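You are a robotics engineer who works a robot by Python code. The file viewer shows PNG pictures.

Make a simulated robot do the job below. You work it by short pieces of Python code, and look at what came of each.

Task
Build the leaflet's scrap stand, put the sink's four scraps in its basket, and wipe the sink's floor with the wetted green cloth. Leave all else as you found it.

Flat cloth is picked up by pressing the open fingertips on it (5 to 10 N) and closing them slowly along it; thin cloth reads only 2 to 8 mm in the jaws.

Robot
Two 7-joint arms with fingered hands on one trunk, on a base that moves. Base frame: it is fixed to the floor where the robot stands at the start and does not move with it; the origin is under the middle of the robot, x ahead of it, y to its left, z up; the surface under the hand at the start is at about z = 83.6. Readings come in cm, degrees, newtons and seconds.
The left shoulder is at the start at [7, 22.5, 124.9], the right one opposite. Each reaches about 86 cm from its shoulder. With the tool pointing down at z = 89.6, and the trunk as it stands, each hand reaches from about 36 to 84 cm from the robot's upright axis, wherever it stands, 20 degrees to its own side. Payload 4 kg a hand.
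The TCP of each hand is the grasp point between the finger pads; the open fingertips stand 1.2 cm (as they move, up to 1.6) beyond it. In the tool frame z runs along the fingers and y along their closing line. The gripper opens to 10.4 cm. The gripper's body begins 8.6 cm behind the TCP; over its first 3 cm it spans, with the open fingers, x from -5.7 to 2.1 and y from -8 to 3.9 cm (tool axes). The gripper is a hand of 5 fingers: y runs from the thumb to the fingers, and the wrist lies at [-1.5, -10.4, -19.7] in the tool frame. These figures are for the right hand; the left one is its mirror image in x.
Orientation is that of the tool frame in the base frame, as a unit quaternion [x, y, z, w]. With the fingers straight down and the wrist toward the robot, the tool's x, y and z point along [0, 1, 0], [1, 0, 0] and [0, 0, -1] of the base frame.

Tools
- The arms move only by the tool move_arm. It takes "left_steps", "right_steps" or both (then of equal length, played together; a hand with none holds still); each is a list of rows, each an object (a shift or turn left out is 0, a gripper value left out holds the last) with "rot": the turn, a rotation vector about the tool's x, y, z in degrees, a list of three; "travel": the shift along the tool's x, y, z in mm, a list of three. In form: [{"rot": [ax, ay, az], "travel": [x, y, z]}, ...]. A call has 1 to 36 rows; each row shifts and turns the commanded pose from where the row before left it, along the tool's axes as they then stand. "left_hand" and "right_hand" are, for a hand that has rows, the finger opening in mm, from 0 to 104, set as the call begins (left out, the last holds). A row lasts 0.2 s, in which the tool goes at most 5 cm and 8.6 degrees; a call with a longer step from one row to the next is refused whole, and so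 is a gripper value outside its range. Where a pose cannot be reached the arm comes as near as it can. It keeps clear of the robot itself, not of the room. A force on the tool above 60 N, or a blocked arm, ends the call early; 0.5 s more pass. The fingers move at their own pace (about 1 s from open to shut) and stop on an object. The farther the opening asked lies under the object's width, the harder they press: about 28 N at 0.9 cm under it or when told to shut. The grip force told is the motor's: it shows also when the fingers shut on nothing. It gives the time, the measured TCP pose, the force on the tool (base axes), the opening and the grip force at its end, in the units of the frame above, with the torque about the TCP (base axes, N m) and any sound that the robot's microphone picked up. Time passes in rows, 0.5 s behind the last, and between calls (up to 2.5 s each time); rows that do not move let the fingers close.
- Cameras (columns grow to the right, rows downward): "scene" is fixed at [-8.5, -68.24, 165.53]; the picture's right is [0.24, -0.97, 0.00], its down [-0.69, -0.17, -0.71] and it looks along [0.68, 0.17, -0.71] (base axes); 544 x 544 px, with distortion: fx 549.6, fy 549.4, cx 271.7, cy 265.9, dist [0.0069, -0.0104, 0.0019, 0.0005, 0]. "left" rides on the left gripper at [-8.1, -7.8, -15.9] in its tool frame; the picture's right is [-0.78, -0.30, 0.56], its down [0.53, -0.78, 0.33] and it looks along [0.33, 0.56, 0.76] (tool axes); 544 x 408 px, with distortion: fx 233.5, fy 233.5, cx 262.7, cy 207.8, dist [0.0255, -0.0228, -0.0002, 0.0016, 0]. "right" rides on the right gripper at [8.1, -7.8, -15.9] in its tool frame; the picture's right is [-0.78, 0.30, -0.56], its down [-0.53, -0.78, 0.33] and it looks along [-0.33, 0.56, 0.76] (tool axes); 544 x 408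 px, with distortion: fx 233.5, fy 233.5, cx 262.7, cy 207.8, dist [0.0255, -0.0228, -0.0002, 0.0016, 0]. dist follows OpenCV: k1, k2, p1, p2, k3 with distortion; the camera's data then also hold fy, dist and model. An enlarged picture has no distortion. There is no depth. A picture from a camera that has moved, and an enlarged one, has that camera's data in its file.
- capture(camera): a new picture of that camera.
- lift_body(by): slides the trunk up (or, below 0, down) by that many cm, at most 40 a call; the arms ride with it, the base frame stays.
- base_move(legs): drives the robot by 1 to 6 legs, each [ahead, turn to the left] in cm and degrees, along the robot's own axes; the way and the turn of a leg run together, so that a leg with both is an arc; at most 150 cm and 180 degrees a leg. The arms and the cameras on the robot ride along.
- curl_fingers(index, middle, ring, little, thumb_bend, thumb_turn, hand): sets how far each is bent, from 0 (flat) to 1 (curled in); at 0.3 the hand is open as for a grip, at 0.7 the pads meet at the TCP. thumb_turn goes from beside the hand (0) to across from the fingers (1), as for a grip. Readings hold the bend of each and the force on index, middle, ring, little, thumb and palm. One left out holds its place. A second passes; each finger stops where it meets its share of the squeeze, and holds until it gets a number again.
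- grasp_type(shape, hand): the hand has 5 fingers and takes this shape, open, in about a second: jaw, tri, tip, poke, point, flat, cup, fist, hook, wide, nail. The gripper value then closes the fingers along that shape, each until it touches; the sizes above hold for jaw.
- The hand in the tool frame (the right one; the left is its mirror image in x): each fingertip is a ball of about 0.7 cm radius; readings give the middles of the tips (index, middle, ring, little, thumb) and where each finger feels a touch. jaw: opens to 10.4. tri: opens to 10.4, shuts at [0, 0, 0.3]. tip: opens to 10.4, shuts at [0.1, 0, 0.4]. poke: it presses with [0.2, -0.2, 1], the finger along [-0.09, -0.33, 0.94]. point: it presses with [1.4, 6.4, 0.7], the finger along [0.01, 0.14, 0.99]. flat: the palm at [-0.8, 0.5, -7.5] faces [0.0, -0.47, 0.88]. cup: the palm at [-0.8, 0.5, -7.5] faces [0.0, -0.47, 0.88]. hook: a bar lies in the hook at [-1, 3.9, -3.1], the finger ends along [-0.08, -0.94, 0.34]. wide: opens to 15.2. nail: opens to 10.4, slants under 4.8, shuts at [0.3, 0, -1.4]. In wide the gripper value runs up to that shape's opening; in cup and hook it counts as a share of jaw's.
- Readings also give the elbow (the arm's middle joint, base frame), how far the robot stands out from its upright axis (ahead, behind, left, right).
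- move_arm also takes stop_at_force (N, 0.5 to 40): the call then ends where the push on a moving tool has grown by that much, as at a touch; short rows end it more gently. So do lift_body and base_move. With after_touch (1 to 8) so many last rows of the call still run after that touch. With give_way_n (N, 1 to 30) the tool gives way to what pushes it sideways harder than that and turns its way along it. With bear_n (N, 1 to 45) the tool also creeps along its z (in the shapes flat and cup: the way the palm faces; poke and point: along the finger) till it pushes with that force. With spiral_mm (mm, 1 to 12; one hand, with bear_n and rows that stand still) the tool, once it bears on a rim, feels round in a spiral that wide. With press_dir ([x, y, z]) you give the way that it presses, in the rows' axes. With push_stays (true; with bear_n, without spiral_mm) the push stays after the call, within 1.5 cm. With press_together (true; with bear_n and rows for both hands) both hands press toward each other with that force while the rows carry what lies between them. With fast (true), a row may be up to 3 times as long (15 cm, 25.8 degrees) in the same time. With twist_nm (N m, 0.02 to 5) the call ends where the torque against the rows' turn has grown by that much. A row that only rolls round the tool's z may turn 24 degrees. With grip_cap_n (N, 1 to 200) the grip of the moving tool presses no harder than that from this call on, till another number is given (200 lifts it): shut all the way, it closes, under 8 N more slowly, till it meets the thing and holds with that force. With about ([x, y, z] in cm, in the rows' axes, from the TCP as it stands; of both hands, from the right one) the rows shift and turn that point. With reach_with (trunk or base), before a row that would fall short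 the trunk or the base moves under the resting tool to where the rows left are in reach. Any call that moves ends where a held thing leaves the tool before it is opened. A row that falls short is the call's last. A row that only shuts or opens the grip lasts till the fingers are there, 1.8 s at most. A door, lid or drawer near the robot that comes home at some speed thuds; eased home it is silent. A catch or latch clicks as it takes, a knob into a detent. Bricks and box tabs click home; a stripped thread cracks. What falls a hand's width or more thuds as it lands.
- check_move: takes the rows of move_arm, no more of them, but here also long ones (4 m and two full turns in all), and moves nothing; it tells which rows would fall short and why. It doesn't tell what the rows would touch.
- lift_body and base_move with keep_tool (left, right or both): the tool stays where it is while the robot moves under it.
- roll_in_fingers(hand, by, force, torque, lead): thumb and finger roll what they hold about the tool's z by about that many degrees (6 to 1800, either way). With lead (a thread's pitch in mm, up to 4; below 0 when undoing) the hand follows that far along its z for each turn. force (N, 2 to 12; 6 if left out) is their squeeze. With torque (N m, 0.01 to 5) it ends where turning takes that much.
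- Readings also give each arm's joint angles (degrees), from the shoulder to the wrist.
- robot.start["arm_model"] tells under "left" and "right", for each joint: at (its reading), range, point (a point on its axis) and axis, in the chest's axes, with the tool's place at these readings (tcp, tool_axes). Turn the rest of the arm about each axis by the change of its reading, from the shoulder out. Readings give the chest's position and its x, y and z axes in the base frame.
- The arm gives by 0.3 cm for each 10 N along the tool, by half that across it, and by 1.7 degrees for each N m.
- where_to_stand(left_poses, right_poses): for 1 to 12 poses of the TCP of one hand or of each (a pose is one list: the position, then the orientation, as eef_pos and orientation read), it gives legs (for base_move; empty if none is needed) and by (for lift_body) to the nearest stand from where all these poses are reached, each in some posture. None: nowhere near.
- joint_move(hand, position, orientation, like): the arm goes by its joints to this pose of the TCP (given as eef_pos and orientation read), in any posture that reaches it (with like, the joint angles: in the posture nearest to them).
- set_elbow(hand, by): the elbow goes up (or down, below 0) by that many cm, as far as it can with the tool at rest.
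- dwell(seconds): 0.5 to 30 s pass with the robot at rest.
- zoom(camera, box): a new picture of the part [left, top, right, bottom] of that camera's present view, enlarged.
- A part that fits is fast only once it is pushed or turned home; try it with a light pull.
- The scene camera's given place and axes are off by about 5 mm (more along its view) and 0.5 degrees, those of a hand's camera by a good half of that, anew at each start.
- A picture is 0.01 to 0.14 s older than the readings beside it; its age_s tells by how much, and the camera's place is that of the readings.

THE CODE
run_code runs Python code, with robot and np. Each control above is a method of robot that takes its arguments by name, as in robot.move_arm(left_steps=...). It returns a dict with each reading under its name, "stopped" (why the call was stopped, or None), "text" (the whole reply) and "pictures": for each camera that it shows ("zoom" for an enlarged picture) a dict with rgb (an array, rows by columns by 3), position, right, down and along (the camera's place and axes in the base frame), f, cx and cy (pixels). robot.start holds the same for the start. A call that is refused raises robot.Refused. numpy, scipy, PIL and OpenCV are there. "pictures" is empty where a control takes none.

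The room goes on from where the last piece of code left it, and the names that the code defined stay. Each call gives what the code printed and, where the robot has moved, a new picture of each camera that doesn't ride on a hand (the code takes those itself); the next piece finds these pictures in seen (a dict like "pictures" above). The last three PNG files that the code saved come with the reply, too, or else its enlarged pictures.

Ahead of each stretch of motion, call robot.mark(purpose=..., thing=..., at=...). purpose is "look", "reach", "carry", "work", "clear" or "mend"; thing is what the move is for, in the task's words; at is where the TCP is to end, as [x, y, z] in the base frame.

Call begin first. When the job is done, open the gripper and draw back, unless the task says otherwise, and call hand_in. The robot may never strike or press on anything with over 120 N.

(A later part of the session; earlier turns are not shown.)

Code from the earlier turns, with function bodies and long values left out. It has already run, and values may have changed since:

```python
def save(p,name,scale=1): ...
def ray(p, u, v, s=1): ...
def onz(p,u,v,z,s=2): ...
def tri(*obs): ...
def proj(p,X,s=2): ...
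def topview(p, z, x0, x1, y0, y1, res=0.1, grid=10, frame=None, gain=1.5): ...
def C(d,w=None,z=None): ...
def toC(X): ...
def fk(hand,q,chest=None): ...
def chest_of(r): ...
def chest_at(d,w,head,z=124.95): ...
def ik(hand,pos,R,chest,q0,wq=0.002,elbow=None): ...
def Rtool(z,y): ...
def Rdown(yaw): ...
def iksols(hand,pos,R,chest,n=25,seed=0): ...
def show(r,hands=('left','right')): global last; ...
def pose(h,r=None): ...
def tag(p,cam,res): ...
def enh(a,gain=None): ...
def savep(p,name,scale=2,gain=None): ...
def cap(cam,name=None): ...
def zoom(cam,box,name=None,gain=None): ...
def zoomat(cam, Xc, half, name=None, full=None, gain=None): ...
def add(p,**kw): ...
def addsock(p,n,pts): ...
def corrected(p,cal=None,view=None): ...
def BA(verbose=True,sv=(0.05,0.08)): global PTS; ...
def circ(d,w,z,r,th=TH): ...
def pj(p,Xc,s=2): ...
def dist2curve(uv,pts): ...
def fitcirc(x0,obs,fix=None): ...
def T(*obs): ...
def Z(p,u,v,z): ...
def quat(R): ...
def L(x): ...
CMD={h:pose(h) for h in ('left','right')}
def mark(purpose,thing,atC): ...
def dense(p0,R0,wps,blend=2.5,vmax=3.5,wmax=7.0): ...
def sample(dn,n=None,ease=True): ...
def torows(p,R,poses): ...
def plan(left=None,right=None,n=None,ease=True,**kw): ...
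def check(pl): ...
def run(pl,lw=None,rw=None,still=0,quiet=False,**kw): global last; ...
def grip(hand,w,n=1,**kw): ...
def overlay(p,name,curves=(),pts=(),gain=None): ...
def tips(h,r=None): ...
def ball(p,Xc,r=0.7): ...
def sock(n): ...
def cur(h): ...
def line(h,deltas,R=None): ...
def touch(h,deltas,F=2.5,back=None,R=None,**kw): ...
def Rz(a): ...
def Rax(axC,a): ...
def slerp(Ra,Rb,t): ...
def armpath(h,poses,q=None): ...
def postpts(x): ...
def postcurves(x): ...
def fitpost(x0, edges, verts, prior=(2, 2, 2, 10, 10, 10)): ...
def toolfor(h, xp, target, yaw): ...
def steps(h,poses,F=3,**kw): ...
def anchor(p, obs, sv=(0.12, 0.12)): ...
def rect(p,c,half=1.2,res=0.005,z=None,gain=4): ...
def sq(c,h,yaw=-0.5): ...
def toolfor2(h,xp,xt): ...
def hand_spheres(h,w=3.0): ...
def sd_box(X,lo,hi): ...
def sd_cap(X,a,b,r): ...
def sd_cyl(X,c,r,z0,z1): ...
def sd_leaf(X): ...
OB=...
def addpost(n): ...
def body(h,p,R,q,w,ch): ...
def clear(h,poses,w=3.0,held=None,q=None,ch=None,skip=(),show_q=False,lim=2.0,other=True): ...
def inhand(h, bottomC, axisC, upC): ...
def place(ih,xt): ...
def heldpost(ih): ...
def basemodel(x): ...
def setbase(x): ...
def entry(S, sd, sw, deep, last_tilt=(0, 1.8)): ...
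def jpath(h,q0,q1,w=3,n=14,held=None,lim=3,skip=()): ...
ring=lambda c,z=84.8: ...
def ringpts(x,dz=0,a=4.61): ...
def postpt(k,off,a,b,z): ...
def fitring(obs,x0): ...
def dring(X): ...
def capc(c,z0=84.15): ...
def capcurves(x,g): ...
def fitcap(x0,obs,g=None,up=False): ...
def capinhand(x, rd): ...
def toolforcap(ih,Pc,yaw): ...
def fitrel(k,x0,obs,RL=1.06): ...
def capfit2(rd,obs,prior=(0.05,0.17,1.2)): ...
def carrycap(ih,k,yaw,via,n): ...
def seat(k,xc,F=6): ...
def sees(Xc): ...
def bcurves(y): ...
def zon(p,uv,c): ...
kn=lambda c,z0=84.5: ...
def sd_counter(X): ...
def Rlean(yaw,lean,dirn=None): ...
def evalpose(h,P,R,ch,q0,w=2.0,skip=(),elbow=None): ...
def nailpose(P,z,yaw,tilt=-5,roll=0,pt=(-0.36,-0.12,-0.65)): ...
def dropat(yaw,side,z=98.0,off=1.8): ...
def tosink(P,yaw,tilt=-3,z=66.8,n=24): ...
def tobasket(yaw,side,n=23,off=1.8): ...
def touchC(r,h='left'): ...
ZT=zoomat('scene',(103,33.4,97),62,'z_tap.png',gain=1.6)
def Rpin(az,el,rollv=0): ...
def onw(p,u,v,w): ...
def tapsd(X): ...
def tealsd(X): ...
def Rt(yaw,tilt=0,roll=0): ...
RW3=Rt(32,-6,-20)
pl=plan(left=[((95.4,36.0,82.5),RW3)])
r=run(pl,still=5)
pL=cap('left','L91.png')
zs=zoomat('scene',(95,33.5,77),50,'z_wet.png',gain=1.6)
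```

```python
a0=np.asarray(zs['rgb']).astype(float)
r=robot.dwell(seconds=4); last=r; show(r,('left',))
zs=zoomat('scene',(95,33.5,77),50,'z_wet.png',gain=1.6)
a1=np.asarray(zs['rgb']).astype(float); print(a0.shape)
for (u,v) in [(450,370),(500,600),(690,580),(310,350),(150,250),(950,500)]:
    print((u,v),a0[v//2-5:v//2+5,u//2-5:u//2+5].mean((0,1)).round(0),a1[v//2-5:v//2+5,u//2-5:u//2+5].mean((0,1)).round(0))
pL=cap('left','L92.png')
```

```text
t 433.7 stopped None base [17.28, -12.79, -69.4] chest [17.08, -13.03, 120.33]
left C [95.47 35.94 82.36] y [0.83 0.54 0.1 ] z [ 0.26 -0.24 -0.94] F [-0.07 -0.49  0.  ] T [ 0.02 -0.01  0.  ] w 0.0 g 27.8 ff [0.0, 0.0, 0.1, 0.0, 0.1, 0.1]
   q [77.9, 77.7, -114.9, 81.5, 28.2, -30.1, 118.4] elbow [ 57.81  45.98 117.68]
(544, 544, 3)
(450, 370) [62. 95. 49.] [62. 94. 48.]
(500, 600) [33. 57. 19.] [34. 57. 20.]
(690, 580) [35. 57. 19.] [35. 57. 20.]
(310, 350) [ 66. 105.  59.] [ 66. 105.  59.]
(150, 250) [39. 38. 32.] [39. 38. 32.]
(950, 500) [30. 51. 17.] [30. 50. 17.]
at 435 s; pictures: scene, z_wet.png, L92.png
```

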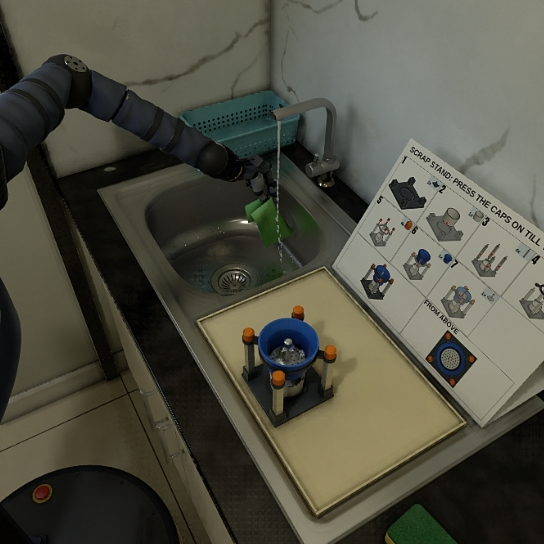

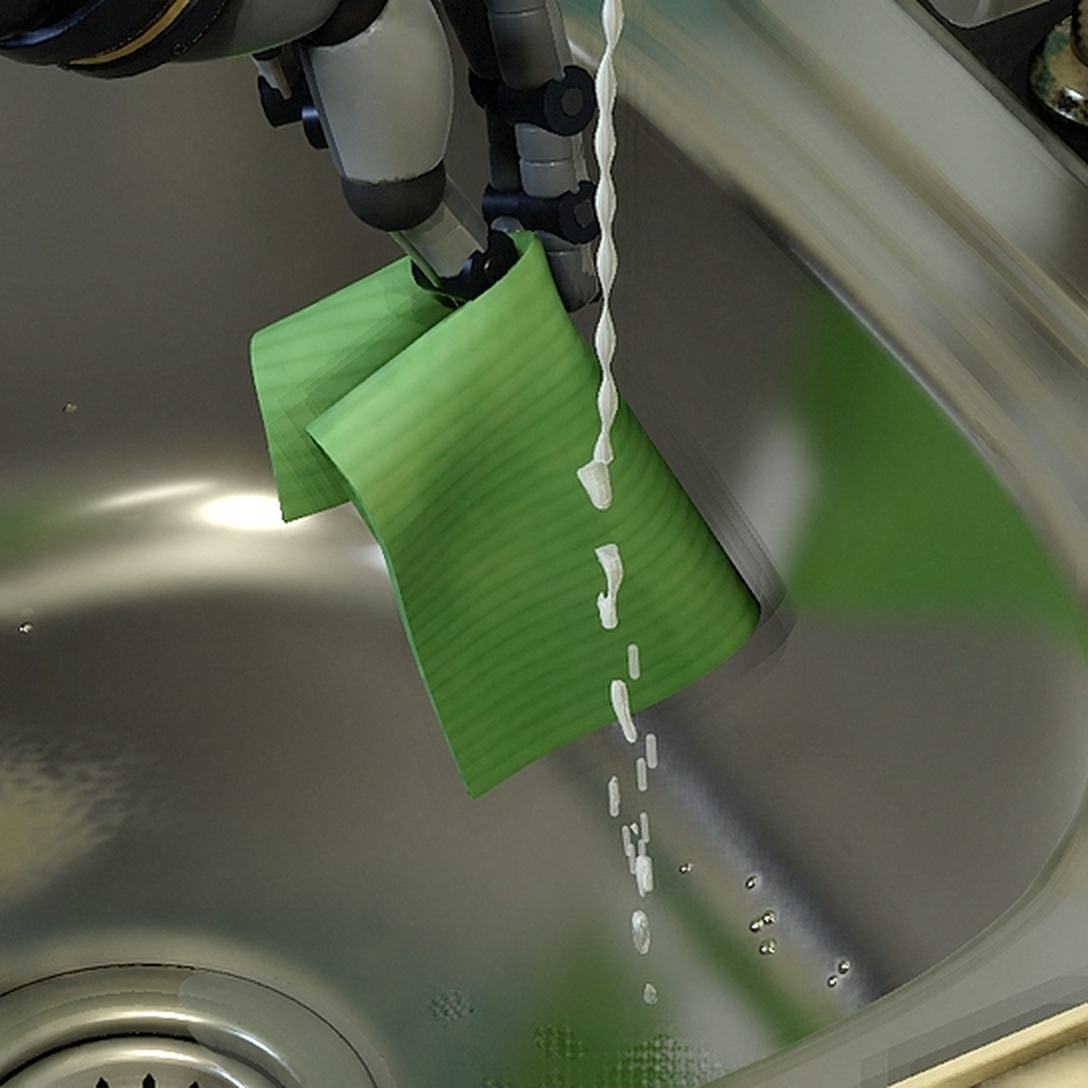

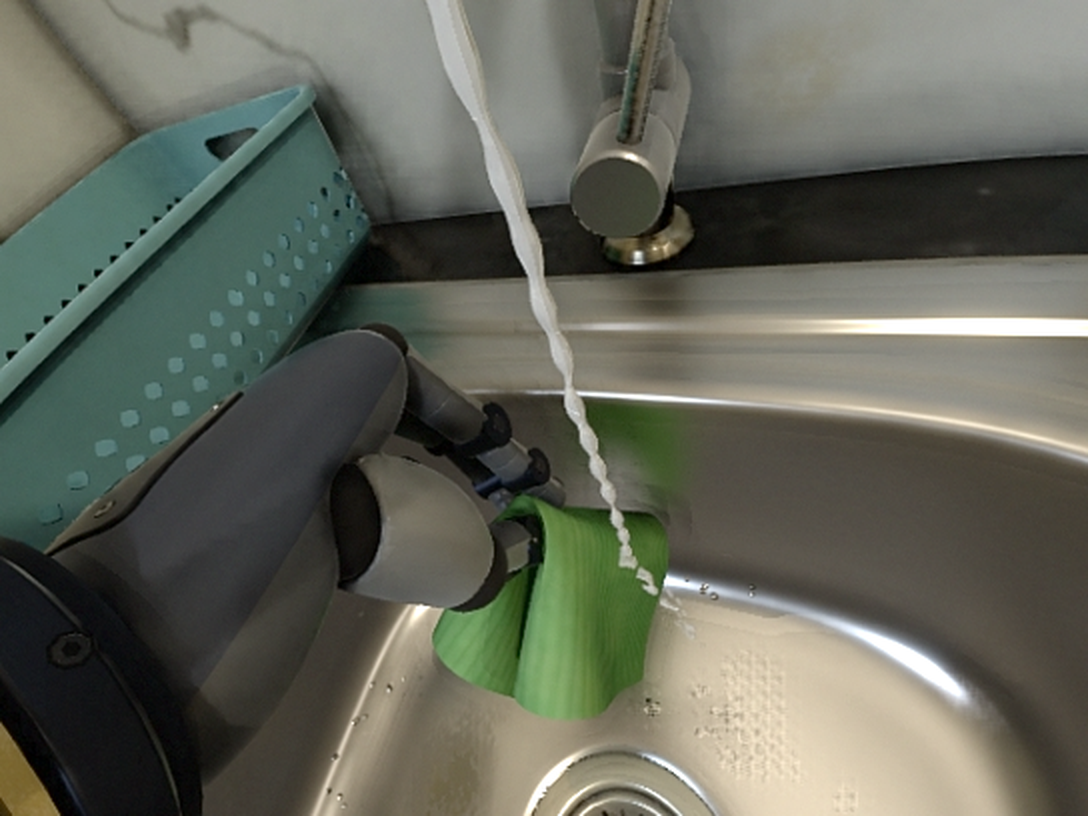

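```python
ch=chest_of(last); qn=np.array(last['left_joint angles'])
print('pin tip',T((cap('left'),0,0),(ZT,0,0)) if False else '')
PB=np.array([105.1,33.05,89.4])
def pinsd(X,ang):
    a=np.radians(ang); dv=np.array([0,-np.sin(a),np.cos(a)]); return sd_cap(X,PB+1.6*dv,PB+5.0*dv,0.45)
HS,HN=hand_spheres('left',-1.1)
res=[]
for az in (10,20,30,40,50):
  for el in (25,35,45,55):
    for rv in (0,20,40,60):
        R=Rpin(az,el,rv); RCm=np.stack([toC(R[:,i]) for i in range(3)],1)
        cp=RCm@np.array([0.2,1.5,-1.0])
        base=np.array([105.1,0,93.7])-cp*np.array([1,0,1])
        Xr=HS[:,:3]@RCm.T
        for w_ in np.arange(26,33,0.05):
            X=Xr+base+[0,w_,0]; dd=pinsd(X,0)-HS[:,3]
            if dd.min()<0: break
        j=dd.argmin(); P=base+[0,w_,0]; n=np.array([105.1,33.05,np.clip(X[j,2],91,94.4)])-X[j]; n/=np.linalg.norm(n)
        d={k:round(float((OB[k](X)-HS[:,3]).min()),1) for k in ('tap','stream','backwall')}
        d['leaf']=round(float((OB['leaflet'](X-[0,3,0])-HS[:,3]).min()),1)
        if d['tap']<0.4 or d['stream']<0.8 or n[1]<0.75: continue
        q,ep,er=ik('left',C(P),R,ch,np.array([60,40,-60,45,0,-88,130.]),wq=0.003,elbow=108)
        q2,ep2,er2=ik('left',C(P-[0,3,0]),R,ch,q,wq=0.003,elbow=108)
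        if ep2<0.1 and q2[3]>25: print(az,el,rv,P.round(1),HN[j],HS[j,:3].round(1),'n',n.round(2),q.round(0),round(q2[3]),d)
```

```text
pin tip 
10 25 0 [106.3  30.   93.5] fing [-0.8  1.9 -1.3] n [-0.07  0.96 -0.27] [ 52.  46. -59.  63.  -4. -83. 172.] 62 {'tap': 1.5, 'stream': 1.5, 'backwall': 4.7, 'leaf': 7.5}
10 35 0 [106.3  30.   93.3] fing [-0.8  1.9 -1.3] n [-0.21  0.95 -0.24] [ 56.  46. -59.  61.   5. -84. 162.] 60 {'tap': 1.5, 'stream': 1.6, 'backwall': 4.6, 'leaf': 7.8}
10 45 0 [106.2  30.   93.1] fing [-0.8  1.9 -1.3] n [-0.34  0.92 -0.19] [ 57.  44. -53.  57.   8. -87. 149.] 56 {'tap': 1.5, 'stream': 1.6, 'backwall': 4.7, 'leaf': 8.0}
10 55 0 [106.1  30.   93. ] fing [-0.8  1.9 -1.3] n [-0.45  0.89 -0.11] [ 60.  39. -45.  49.   7. -89. 136.] 48 {'tap': 1.5, 'stream': 1.8, 'backwall': 4.7, 'leaf': 7.7}
20 25 0 [106.5  30.3  93.5] fing [-0.8  1.9 -1.3] n [-0.02  0.96 -0.28] [ 55.  38. -54.  51.  -9. -88. 172.] 49 {'tap': 1.2, 'stream': 2.6, 'backwall': 4.5, 'leaf': 4.7}
20 25 20 [106.3  30.3  93. ] fing [ 0.8  1.9 -1.3] n [0.46 0.89 0.  ] [ 59.  42. -76.  53.  -6. -87. 168.] 52 {'tap': 1.2, 'stream': 1.6, 'backwall': 4.6, 'leaf': 4.8}
20 35 0 [106.5  30.2  93.3] fing [-0.8  1.9 -1.3] n [-0.15  0.96 -0.24] [ 60.  39. -58.  49.   2. -89. 164.] 47 {'tap': 1.2, 'stream': 2.9, 'backwall': 4.5, 'leaf': 5.2}
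20 35 20 [106.2  30.3  92.9] fing [ 0.8  1.9 -1.3] n [0.49 0.87 0.  ] [ 58.  43. -68.  56.  -2. -87. 156.] 54 {'tap': 1.1, 'stream': 1.5, 'backwall': 4.7, 'leaf': 5.8}
20 45 0 [106.4  30.1  93.1] fing [-0.8  1.9 -1.3] n [-0.27  0.94 -0.19] [ 61.  36. -49.  44.   2. -90. 151.] 42 {'tap': 1.2, 'stream': 3.1, 'backwall': 4.5, 'leaf': 5.3}
20 45 20 [106.1  30.3  92.8] fing [ 0.8  1.9 -1.3] n [0.52 0.85 0.  ] [ 58.  43. -60.  55.   2. -88. 144.] 54 {'tap': 1.1, 'stream': 1.5, 'backwall': 4.8, 'leaf': 5.6}
20 55 0 [106.3  30.1  93. ] fing [-0.8  1.9 -1.3] n [-0.38  0.92 -0.11] [ 64.  30. -36.  33.  -4. -90. 138.] 31 {'tap': 1.3, 'stream': 3.1, 'backwall': 3.5, 'leaf': 5.0}
20 55 20 [105.9  30.3  92.7] fing [ 0.8  1.9 -1.3] n [0.53 0.85 0.  ] [ 60.  40. -52.  51.   4. -89. 131.] 49 {'tap': 1.2, 'stream': 1.5, 'backwall': 4.9, 'leaf': 5.5}
30 25 0 [106.7  30.5  93.5] fing [-0.8  1.9 -1.3] n [ 0.03  0.96 -0.27] [ 59.  26. -42.  31. -22. -88. 172.] 27 {'tap': 0.8, 'stream': 3.8, 'backwall': 4.4, 'leaf': 1.6}
30 25 20 [106.5  30.7  93. ] fing [ 0.8  1.9 -1.3] n [0.51 0.86 0.  ] [ 62.  32. -75.  36.  -5. -90. 169.] 33 {'tap': 0.9, 'stream': 2.8, 'backwall': 4.5, 'leaf': 1.6}
30 25 40 [106.2  30.6  92.5] fing [ 0.8  1.9 -1.3] n [0.5  0.87 0.  ] [ 61.  37. -85.  44.  -8. -90. 159.] 41 {'tap': 0.7, 'stream': 1.7, 'backwall': 4.7, 'leaf': 1.5}
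30 25 60 [105.9  30.7  92.2] fing [ 0.8  1.9 -1.3] n [0.44 0.9  0.  ] [ 60.  42. -90.  52. -15. -88. 148.] 50 {'tap': 0.4, 'stream': 0.8, 'backwall': 4.9, 'leaf': 0.9}
30 35 20 [106.4  30.6  92.9] fing [-0.8  1.9 -1.3] n [-0.25  0.93 -0.28] [ 62.  34. -66.  40.  -3. -90. 157.] 37 {'tap': 1.0, 'stream': 2.7, 'backwall': 4.5, 'leaf': 2.8}
30 35 40 [106.   30.5  92.5] fing [ 0.8  1.9 -1.3] n [0.5  0.87 0.  ] [ 60.  40. -76.  50.  -6. -89. 148.] 48 {'tap': 0.7, 'stream': 1.7, 'backwall': 4.8, 'leaf': 2.0}
30 45 20 [106.3  30.5  92.8] fing [-0.8  1.9 -1.3] n [-0.36  0.91 -0.22] [ 62.  33. -56.  39.  -3. -90. 145.] 37 {'tap': 1.1, 'stream': 2.7, 'backwall': 4.6, 'leaf': 3.5}
30 45 40 [105.9  30.4  92.4] fing [ 0.8  1.9 -1.3] n [0.5  0.86 0.  ] [ 60.  41. -67.  53.  -2. -89. 136.] 51 {'tap': 0.8, 'stream': 1.6, 'backwall': 4.9, 'leaf': 2.4}
30 45 60 [105.4  30.4  92.1] fing [ 0.8  1.9 -1.3] n [0.4  0.92 0.  ] [ 57.  48. -71.  63.  -7. -83. 125.] 62 {'tap': 0.6, 'stream': 0.8, 'backwall': 5.3, 'leaf': 2.5}
30 55 20 [106.1  30.4  92.7] fing [-0.8  1.9 -1.3] n [-0.47  0.87 -0.14] [ 64.  30. -45.  34.  -5. -90. 133.] 31 {'tap': 1.2, 'stream': 2.7, 'backwall': 3.3, 'leaf': 3.8}
30 55 40 [105.7  30.3  92.4] fing [ 0.8  1.9 -1.3] n [0.49 0.87 0.  ] [ 60.  41. -59.  52.   1. -89. 125.] 50 {'tap': 1.0, 'stream': 1.6, 'backwall': 5.1, 'leaf': 2.8}
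30 55 60 [105.2  30.2  92.2] fing [ 0.8  1.9 -1.3] n [0.38 0.93 0.  ] [ 56.  48. -62.  64.  -0. -82. 114.] 63 {'tap': 0.8, 'stream': 0.9, 'backwall': 5.6, 'leaf': 2.9}
40 35 40 [106.2  30.9  92.5] fing [ 0.8  1.9 -1.3] n [0.55 0.84 0.  ] [ 63.  29. -73.  30.  -6. -89. 148.] 25 {'tap': 0.5, 'stream': 2.3, 'backwall': 4.7, 'leaf': -0.1}
40 45 40 [106.   30.7  92.4] fing [ 0.8  1.9 -1.3] n [0.54 0.84 0.  ] [ 63.  31. -63.  35.  -5. -90. 137.] 31 {'tap': 0.6, 'stream': 2.3, 'backwall': 4.8, 'leaf': 1.0}
40 45 60 [105.6  30.6  92.1] fing [ 0.8  1.9 -1.3] n [0.47 0.88 0.  ] [ 60.  41. -72.  51.  -5. -89. 126.] 50 {'tap': 0.5, 'stream': 1.8, 'backwall': 5.2, 'leaf': -0.1}
40 55 40 [105.9  30.6  92.4] fing [ 0.8  1.9 -1.3] n [0.54 0.84 0.  ] [ 64.  31. -53.  34.  -5. -90. 126.] 31 {'tap': 0.8, 'stream': 2.4, 'backwall': 3.3, 'leaf': 2.3}
40 55 60 [105.4  30.4  92.2] fing [ 0.8  1.9 -1.3] n [0.45 0.89 0.  ] [ 60.  41. -63.  53.  -1. -88. 116.] 51 {'tap': 0.7, 'stream': 1.8, 'backwall': 5.4, 'leaf': 0.8}
50 45 60 [105.7  30.9  92.1] fing [ 0.8  1.9 -1.3] n [0.52 0.86 0.  ] [ 64.  30. -69.  32.  -7. -90. 127.] 28 {'tap': 0.4, 'stream': 2.3, 'backwall': 4.6, 'leaf': -0.8}
50 55 60 [105.5  30.6  92.2] fing [ 0.8  1.9 -1.3] n [0.5  0.87 0.  ] [ 63.  32. -58.  36.  -5. -90. 117.] 33 {'tap': 0.7, 'stream': 2.3, 'backwall': 3.5, 'leaf': 0.4}
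at 435 s; pictures: none, as the robot has not moved
```

```python
RO=Rpin(17,40,0); OFF=np.array([106.4,30.1,93.25]); PREO=OFF-[0,3.3,0]
p0,R0=CMD['left']
mark('reach','tap',tuple(PREO))
plA=plan(left=[((90.5,35,83),slerp(R0,RO,0.1)),((88,30,85.5),slerp(R0,RO,0.4)),((90,25.5,90),slerp(R0,RO,0.7))],n=13)
check(plA); q=clear('left',plA['left'],w=0,show_q=3,lim=4)
sv=CMD['left']; CMD['left']=plA['left'][-1]
plB=plan(left=[((95,25.3,96),slerp(R0,RO,0.9)),((102.5,26,96.5),RO),(PREO,RO)],n=12)
CMD['left']=sv
clear('left',plB['left'],w=0,show_q=3,lim=4,q=q)
print(max(np.linalg.norm(x['rot']) for x in torows(*CMD['left'],plA['left'])))
r=run(plA)
zs=zoomat('scene',(90,26,82),70,'z_wet.png',gain=1.6)
pL=cap('left','L93.png')
```

```text
every row is in reach
left fingertips at the last pose, as now bent (base frame): [[82.2, -46.2, 90.2], [81.7, -45.3, 89.0], [77.1, -41.4, 93.0], [76.2, -40.6, 92.5], [80.8, -46.5, 89.4]]
0 [94.6 35.8 82.6] [  78.   79. -114.   84.   25.  -32.  122.] 0.0 0.0 elb [ 57.  46. 118.]
3 [89.8 33.6 83.7] [  75.   83. -113.  101.   14.  -51.  143.] 0.0 0.0 elb [ 55.  48. 118.]
6 [88.3 30.4 85.3] [  74.   78. -111.  108.   14.  -71.  159.] 0.0 0.0 elb [ 58.  46. 117.]
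9 [89.1 27.4 88.1] [  75.   70. -108.  108.   20.  -87.  170.] 0.0 0.0 elb [ 61.  43. 116.]
12 [90.  25.5 90. ] [ 66.  65. -92. 105.  21. -98. 172.] 0.0 0.0 elb [ 62.  41. 114.]
clearances<4: {('counter', 'tip'): (2.9, 0), ('counter', 'fing'): (2.2, 0), ('stream', 'tip'): (1.2, 0), ('stream', 'fing'): (2.2, 0), ('stream', 'thumb'): (2.7, 0), ('stream', 'palm'): (3.4, 0)}
0 [90.4 25.5 90.5] [ 66.  64. -91. 104.  22. -99. 172.] 0.0 0.0 elb [ 62.  41. 114.]
3 [94.2 25.3 94.9] [  67.   59.  -83.   95.   24. -105.  172.] 0.0 0.0 elb [ 64.  38. 113.]
6 [99.7 25.7 96.3] [  70.   51.  -81.   78.   24. -103.  171.] 0.0 0.0 elb [ 66.  34. 113.]
9 [104.9  26.5  94.5] [ 71.  43. -81.  58.  23. -93. 168.] 0.0 0.0 elb [ 68.  29. 112.]
11 [106.4  26.8  93.2] [ 71.  39. -82.  50.  23. -89. 167.] 0.0 0.0 elb [ 68.  28. 112.]
clearances<4: {('stream', 'fing'): (3.6, 6), ('tap', 'tip'): (3.7, 11), ('tap', 'fing'): (3.6, 11)}
5.038301419220271
t 438.9 stopped None base [17.28, -12.79, -69.4] chest [17.03, -12.95, 119.43]
left C [89.95 25.38 89.85] y [0.08 0.99 0.09] z [ 0.67  0.01 -0.74] F [-0.49  0.21 -1.2 ] T [ 0.04  0.04 -0.04] w 0.0 g 27.6 ff [0.0, 0.1, 0.0, 0.0, 0.1, 0.0]
   q [69.6, 65.3, -95.7, 105.9, 23.4, -97.8, 172.6] elbow [ 62.18  41.05 114.01]
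   >> left joints allow a turn about the tool's z of: [140.0, -50.0]
   err [-0.05 -0.12 -0.15] [-0.46  0.31 -0.16] rows 13
at 440 s; pictures: scene, z_wet.png, L93.png
```

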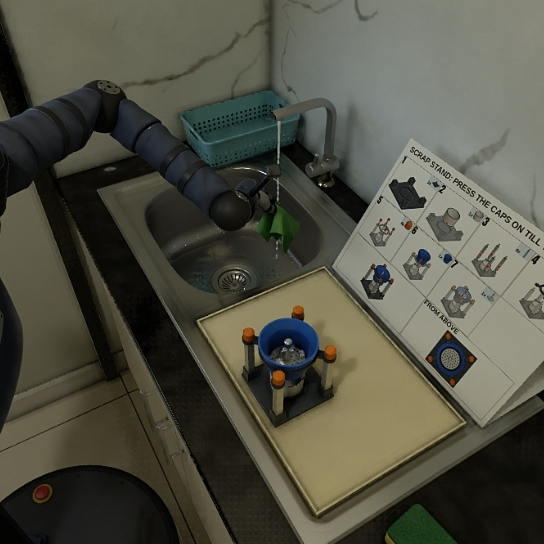

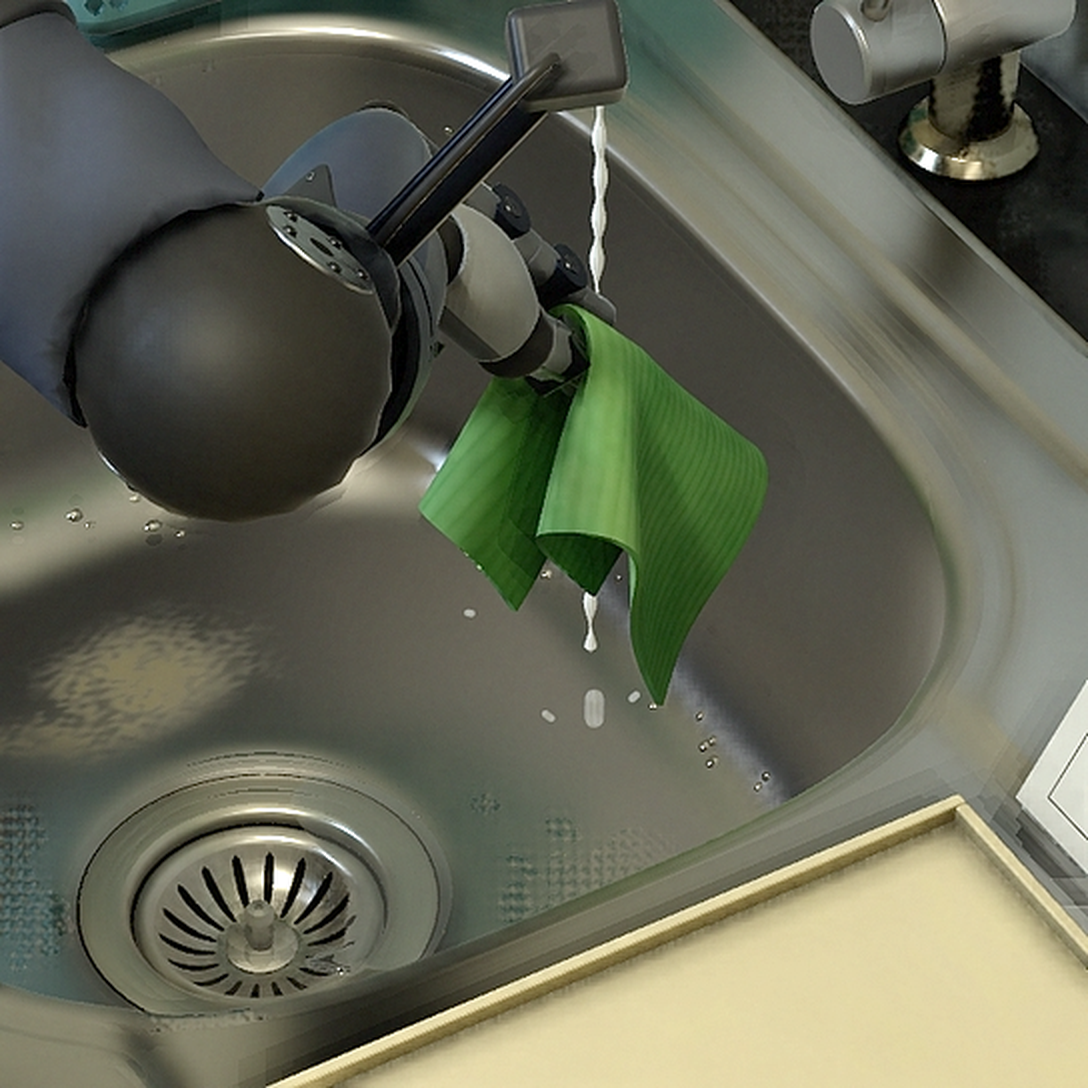

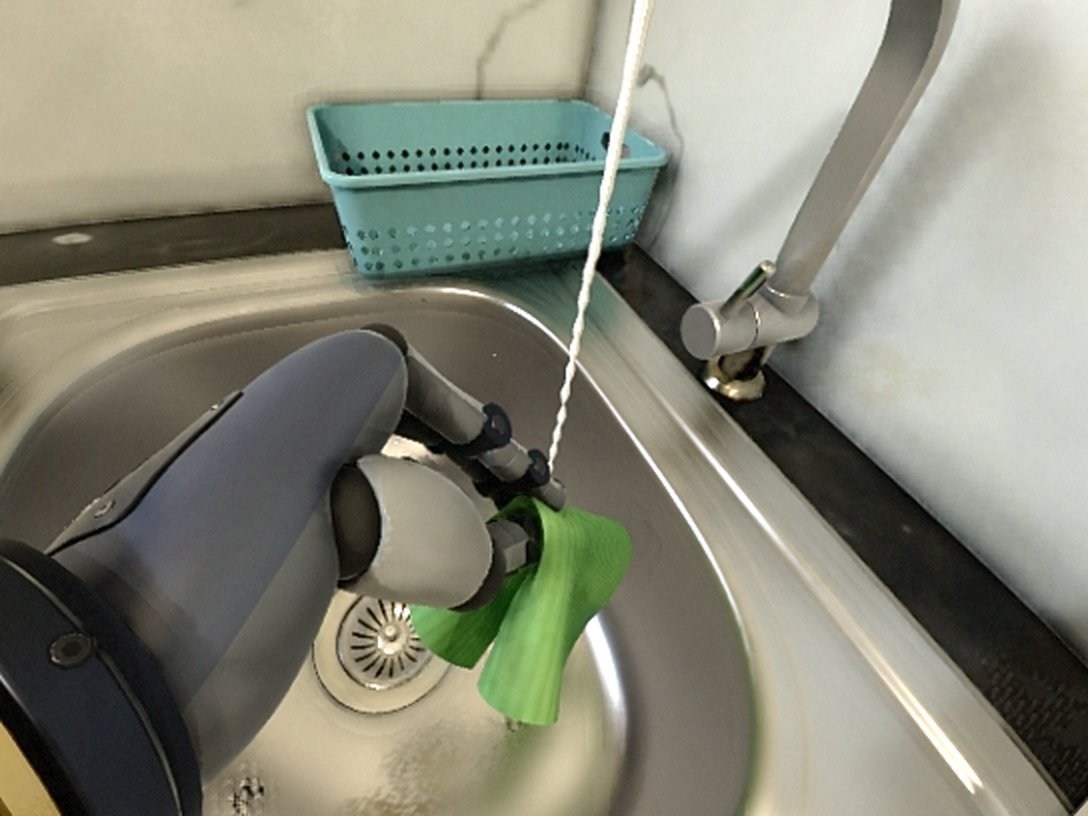

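```python
zs=zoomat('scene',(105.4,32.5,93),24,'z_pinS.png',gain=1.6); zl=zoomat('left',(105.1,32,93),45,'z_pin.png',full=pL,gain=1.3)
RO=Rpin(17,45,0); OFF=np.array([106.3,30.05,93.1]); PREO=OFF-[0,3.3,0]
p1,R1=CMD['left']
plB=plan(left=[((94.5,25.3,95.5),slerp(R1,RO,0.5)),((102.5,26,96.3),slerp(R1,RO,0.95)),(PREO,RO)],n=11)
check(plB); clear('left',plB['left'],w=0,show_q=3,lim=4)
```

```text
every row is in reach
left fingertips at the last pose, as now bent (base frame): [[94.7, -56.7, 93.3], [94.1, -56.0, 92.0], [88.3, -53.7, 95.8], [87.1, -53.3, 95.3], [93.5, -57.3, 92.5]]
0 [90.4 25.5 90.5] [ 70.  65. -95. 105.  24. -99. 172.] 0.0 0.0 elb [ 62.  41. 114.]
3 [94.7 25.4 95.2] [  75.   59.  -90.   94.   30. -104.  170.] 0.0 0.0 elb [ 64.  38. 115.]
6 [101.   25.9  96.1] [  77.   50.  -88.   73.   31. -100.  167.] 0.0 0.0 elb [ 67.  33. 114.]
9 [105.9  26.7  93.4] [ 76.  40. -88.  50.  31. -90. 164.] 0.0 0.0 elb [ 68.  28. 113.]
10 [106.3  26.8  93.1] [ 76.  39. -88.  47.  31. -89. 163.] 0.0 0.0 elb [ 69.  27. 113.]
clearances<4: {('stream', 'fing'): (3.5, 5), ('tap', 'fing'): (3.6, 10), ('tap', 'tip'): (3.8, 10)}
at 440 s; pictures: scene, z_pinS.png, z_pin.png
```

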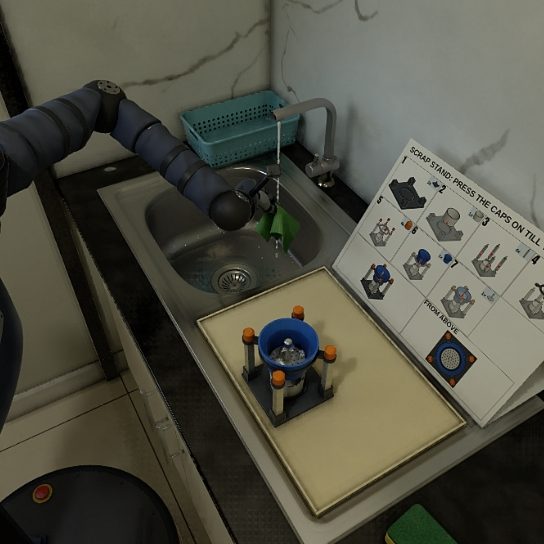

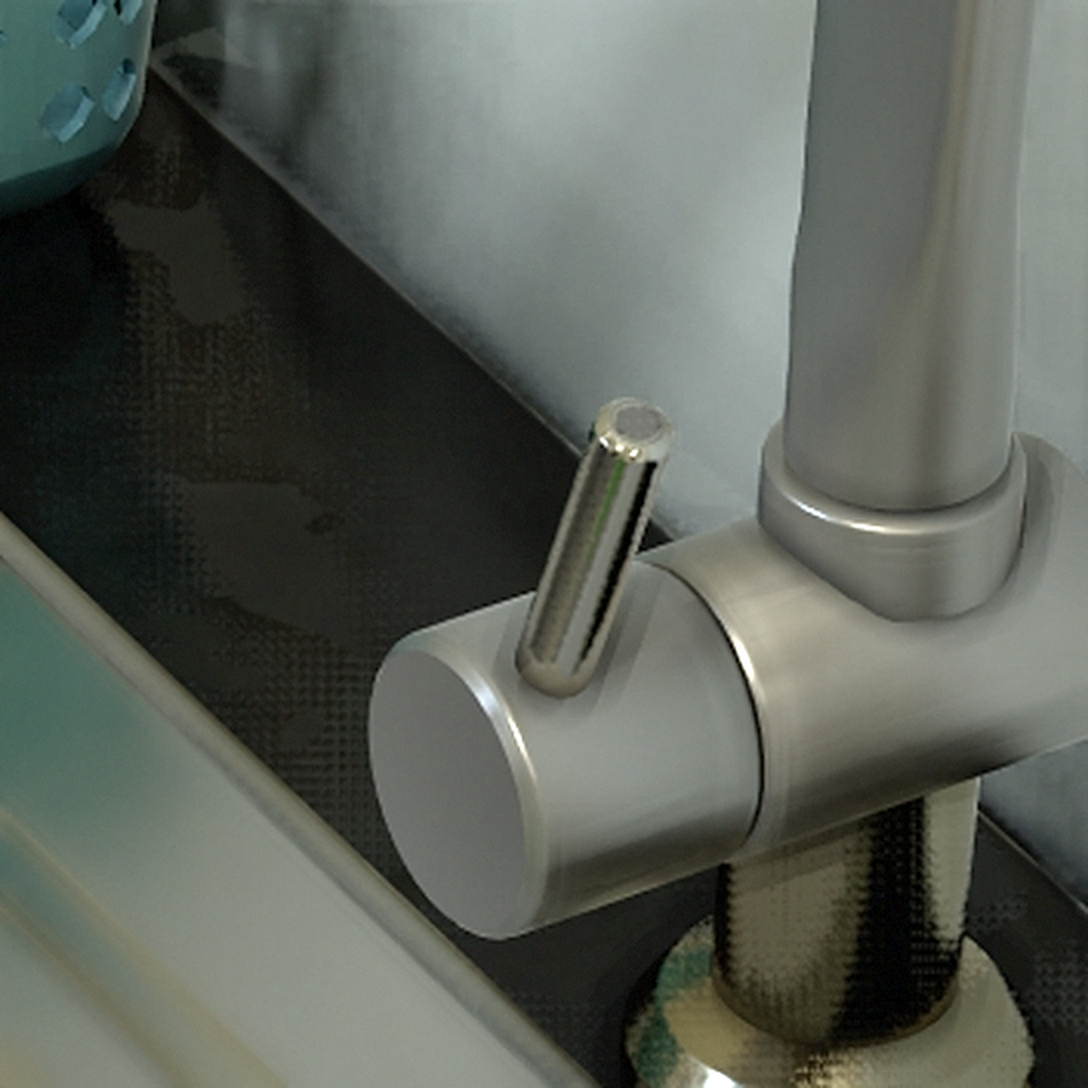

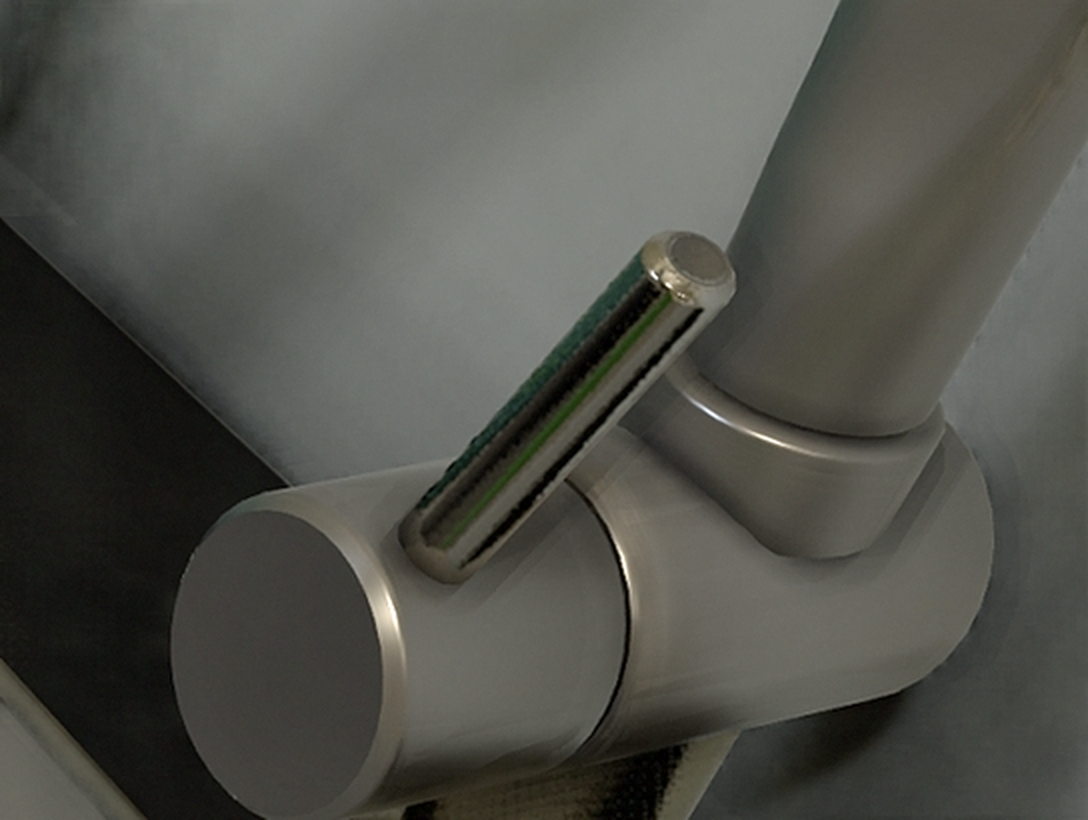

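```python
def ond(p,u,v,d):
    a=Z(p,u,v,80.0); b=Z(p,u,v,100.0); t=(d-a[0])/(b[0]-a[0]); return a+t*(b-a)
print('tip',ond(zl,697,258,105.1).round(2),'face',ond(zl,277,665,104.2).round(2), 'scene tip',ond(zs,636,422,105.37).round(2))
r=run(plB)
print(tips('left')[[0,1,4]])
pL=cap('left','L94.png')
zs=zoomat('scene',(103,30,93),48,'z_pinS.png',gain=1.6); zl=zoomat('left',(105.1,30,93),55,'z_pin.png',full=pL,gain=1.3)
```

```text
tip [105.1   31.44  94.68] face [104.2   33.    89.55] scene tip [105.37  31.78  94.33]
t 442.4 stopped None base [17.28, -12.79, -69.4] chest [17.01, -13.16, 119.8]
left C [106.33  26.63  92.87] y [-0.29  0.96 -0.01] z [ 0.68  0.2  -0.71] F [ 0.07  0.92 -1.2 ] T [ 0.01 -0.02  0.01] w 0.0 g 28.2 ff [0.0, 0.0, 0.0, 0.1, 0.1, 0.1]
   q [74.5, 39.1, -86.1, 47.6, 30.3, -88.2, 163.1] elbow [ 68.6   27.17 112.9 ]
   >> left joints allow a turn about the tool's z of: [360.0, -30.0]
   err [ 0.03 -0.12 -0.23] [-0.38 -0.03 -0.2 ] rows 11
[[107.16  26.83  93.28]
 [106.09  26.98  91.9 ]
 [106.47  25.59  92.37]]
at 444 s; pictures: scene, L94.png, z_pinS.png, z_pin.png
```

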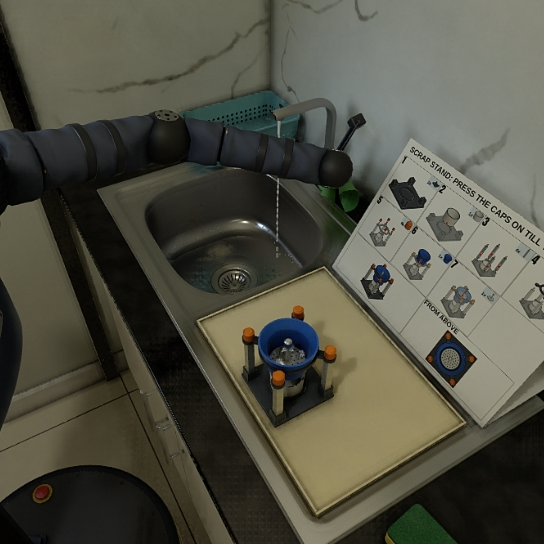

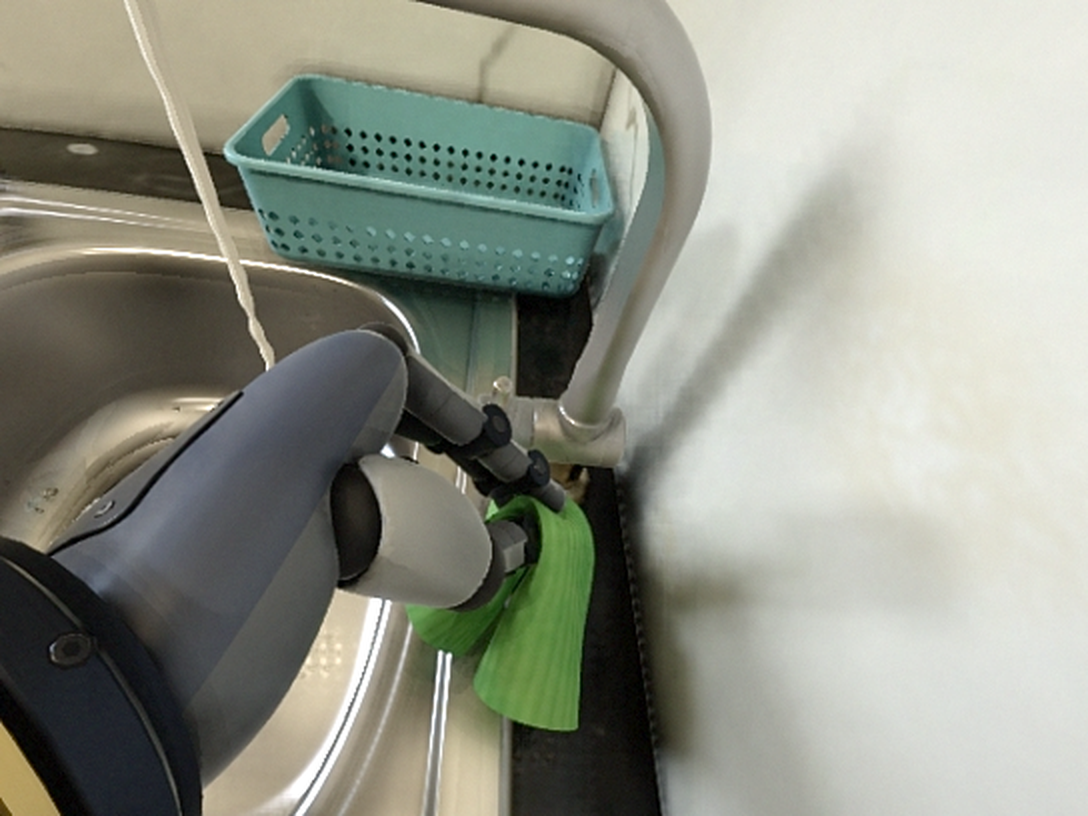

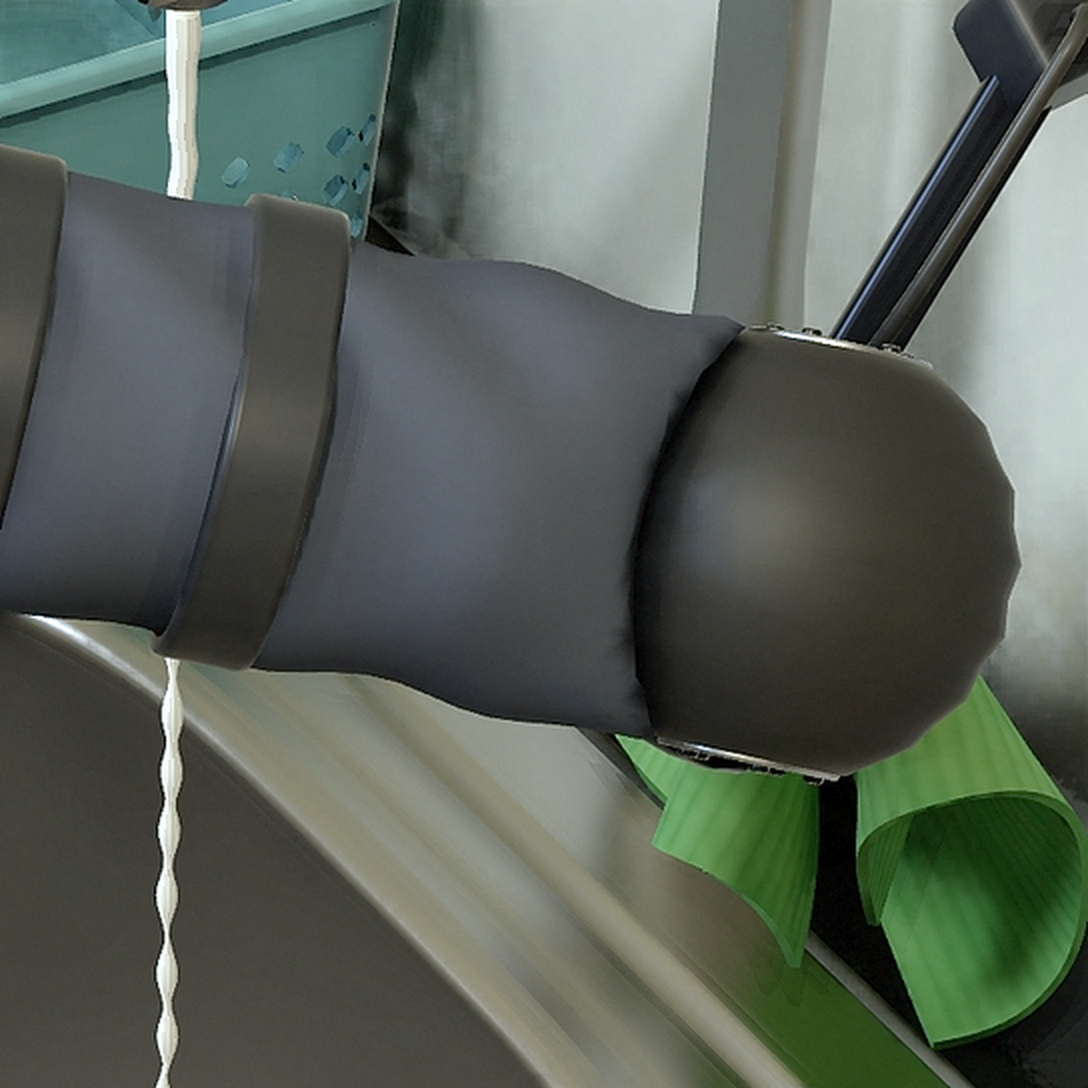

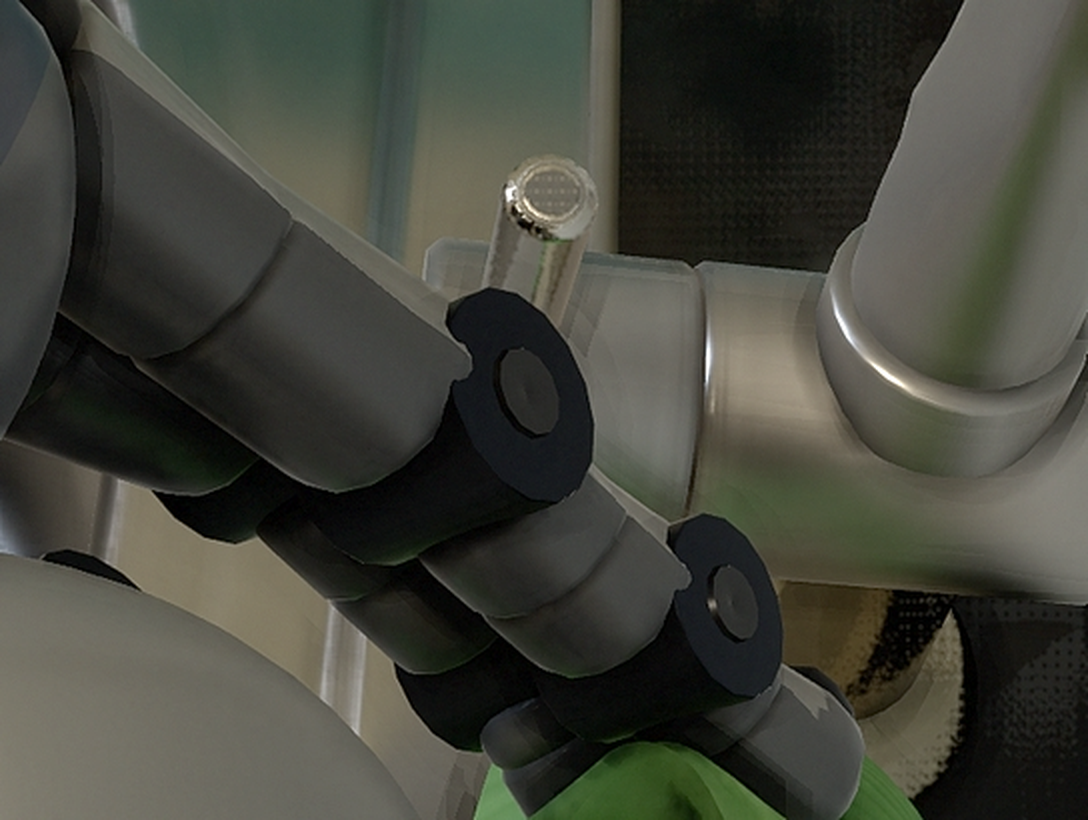

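```python
mark('work','tap',(106.3,30.4,93.2))
r=touch('left',[(0,0.5,0.05)]*3+[(0,0.3,0.02)]*11,F=14)
print(touchC(r)); print([l for l in r['text'].split('\n') if 'sound' in l or 'heard' in l])
pL=cap('left','L95.png')
zs=zoomat('scene',(97,33,88),70,'z_pinS.png',gain=1.6); zl=zoomat('left',(105.1,32,93),55,'z_pin.png',full=pL,gain=1.3)
```

```text
t 447.4 stopped stopped in row 14 (left hand): the force on the tool changed by as much as was asked; the commanded pose now lies on the row's line, as far along as the tool got base [17.28, -12.79, -69.4] chest [16.94, -13.1, 119.7]
left C [106.21  30.38  93.18] y [-0.29  0.96 -0.01] z [ 0.68  0.2  -0.71] F [-3.68 -4.53  0.2 ] T [0.04 0.01 0.14] w 0.0 g 28.1 ff [0.0, 6.0, 0.0, 0.1, 0.0, 0.0]
   q [73.7, 43.9, -84.5, 50.0, 29.7, -86.2, 161.3] elbow [ 67.75  30.07 112.92]
   >> left_touch: [-, [0.42, 2.45, -0.62], -, -, -]
   >> left joints allow a turn about the tool's z of: [260.0, -40.0]
   >> stopped in row 14 (left hand): the force on the tool changed by as much as was asked; the commanded pose now lies on the row's line, as far along as the tool got
   cmd [106.3   30.36  93.39]
[None, [104.8, 32.52, 93.3], None, None, None]
[]
at 447 s; pictures: scene, L95.png, z_pinS.png, z_pin.png
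```

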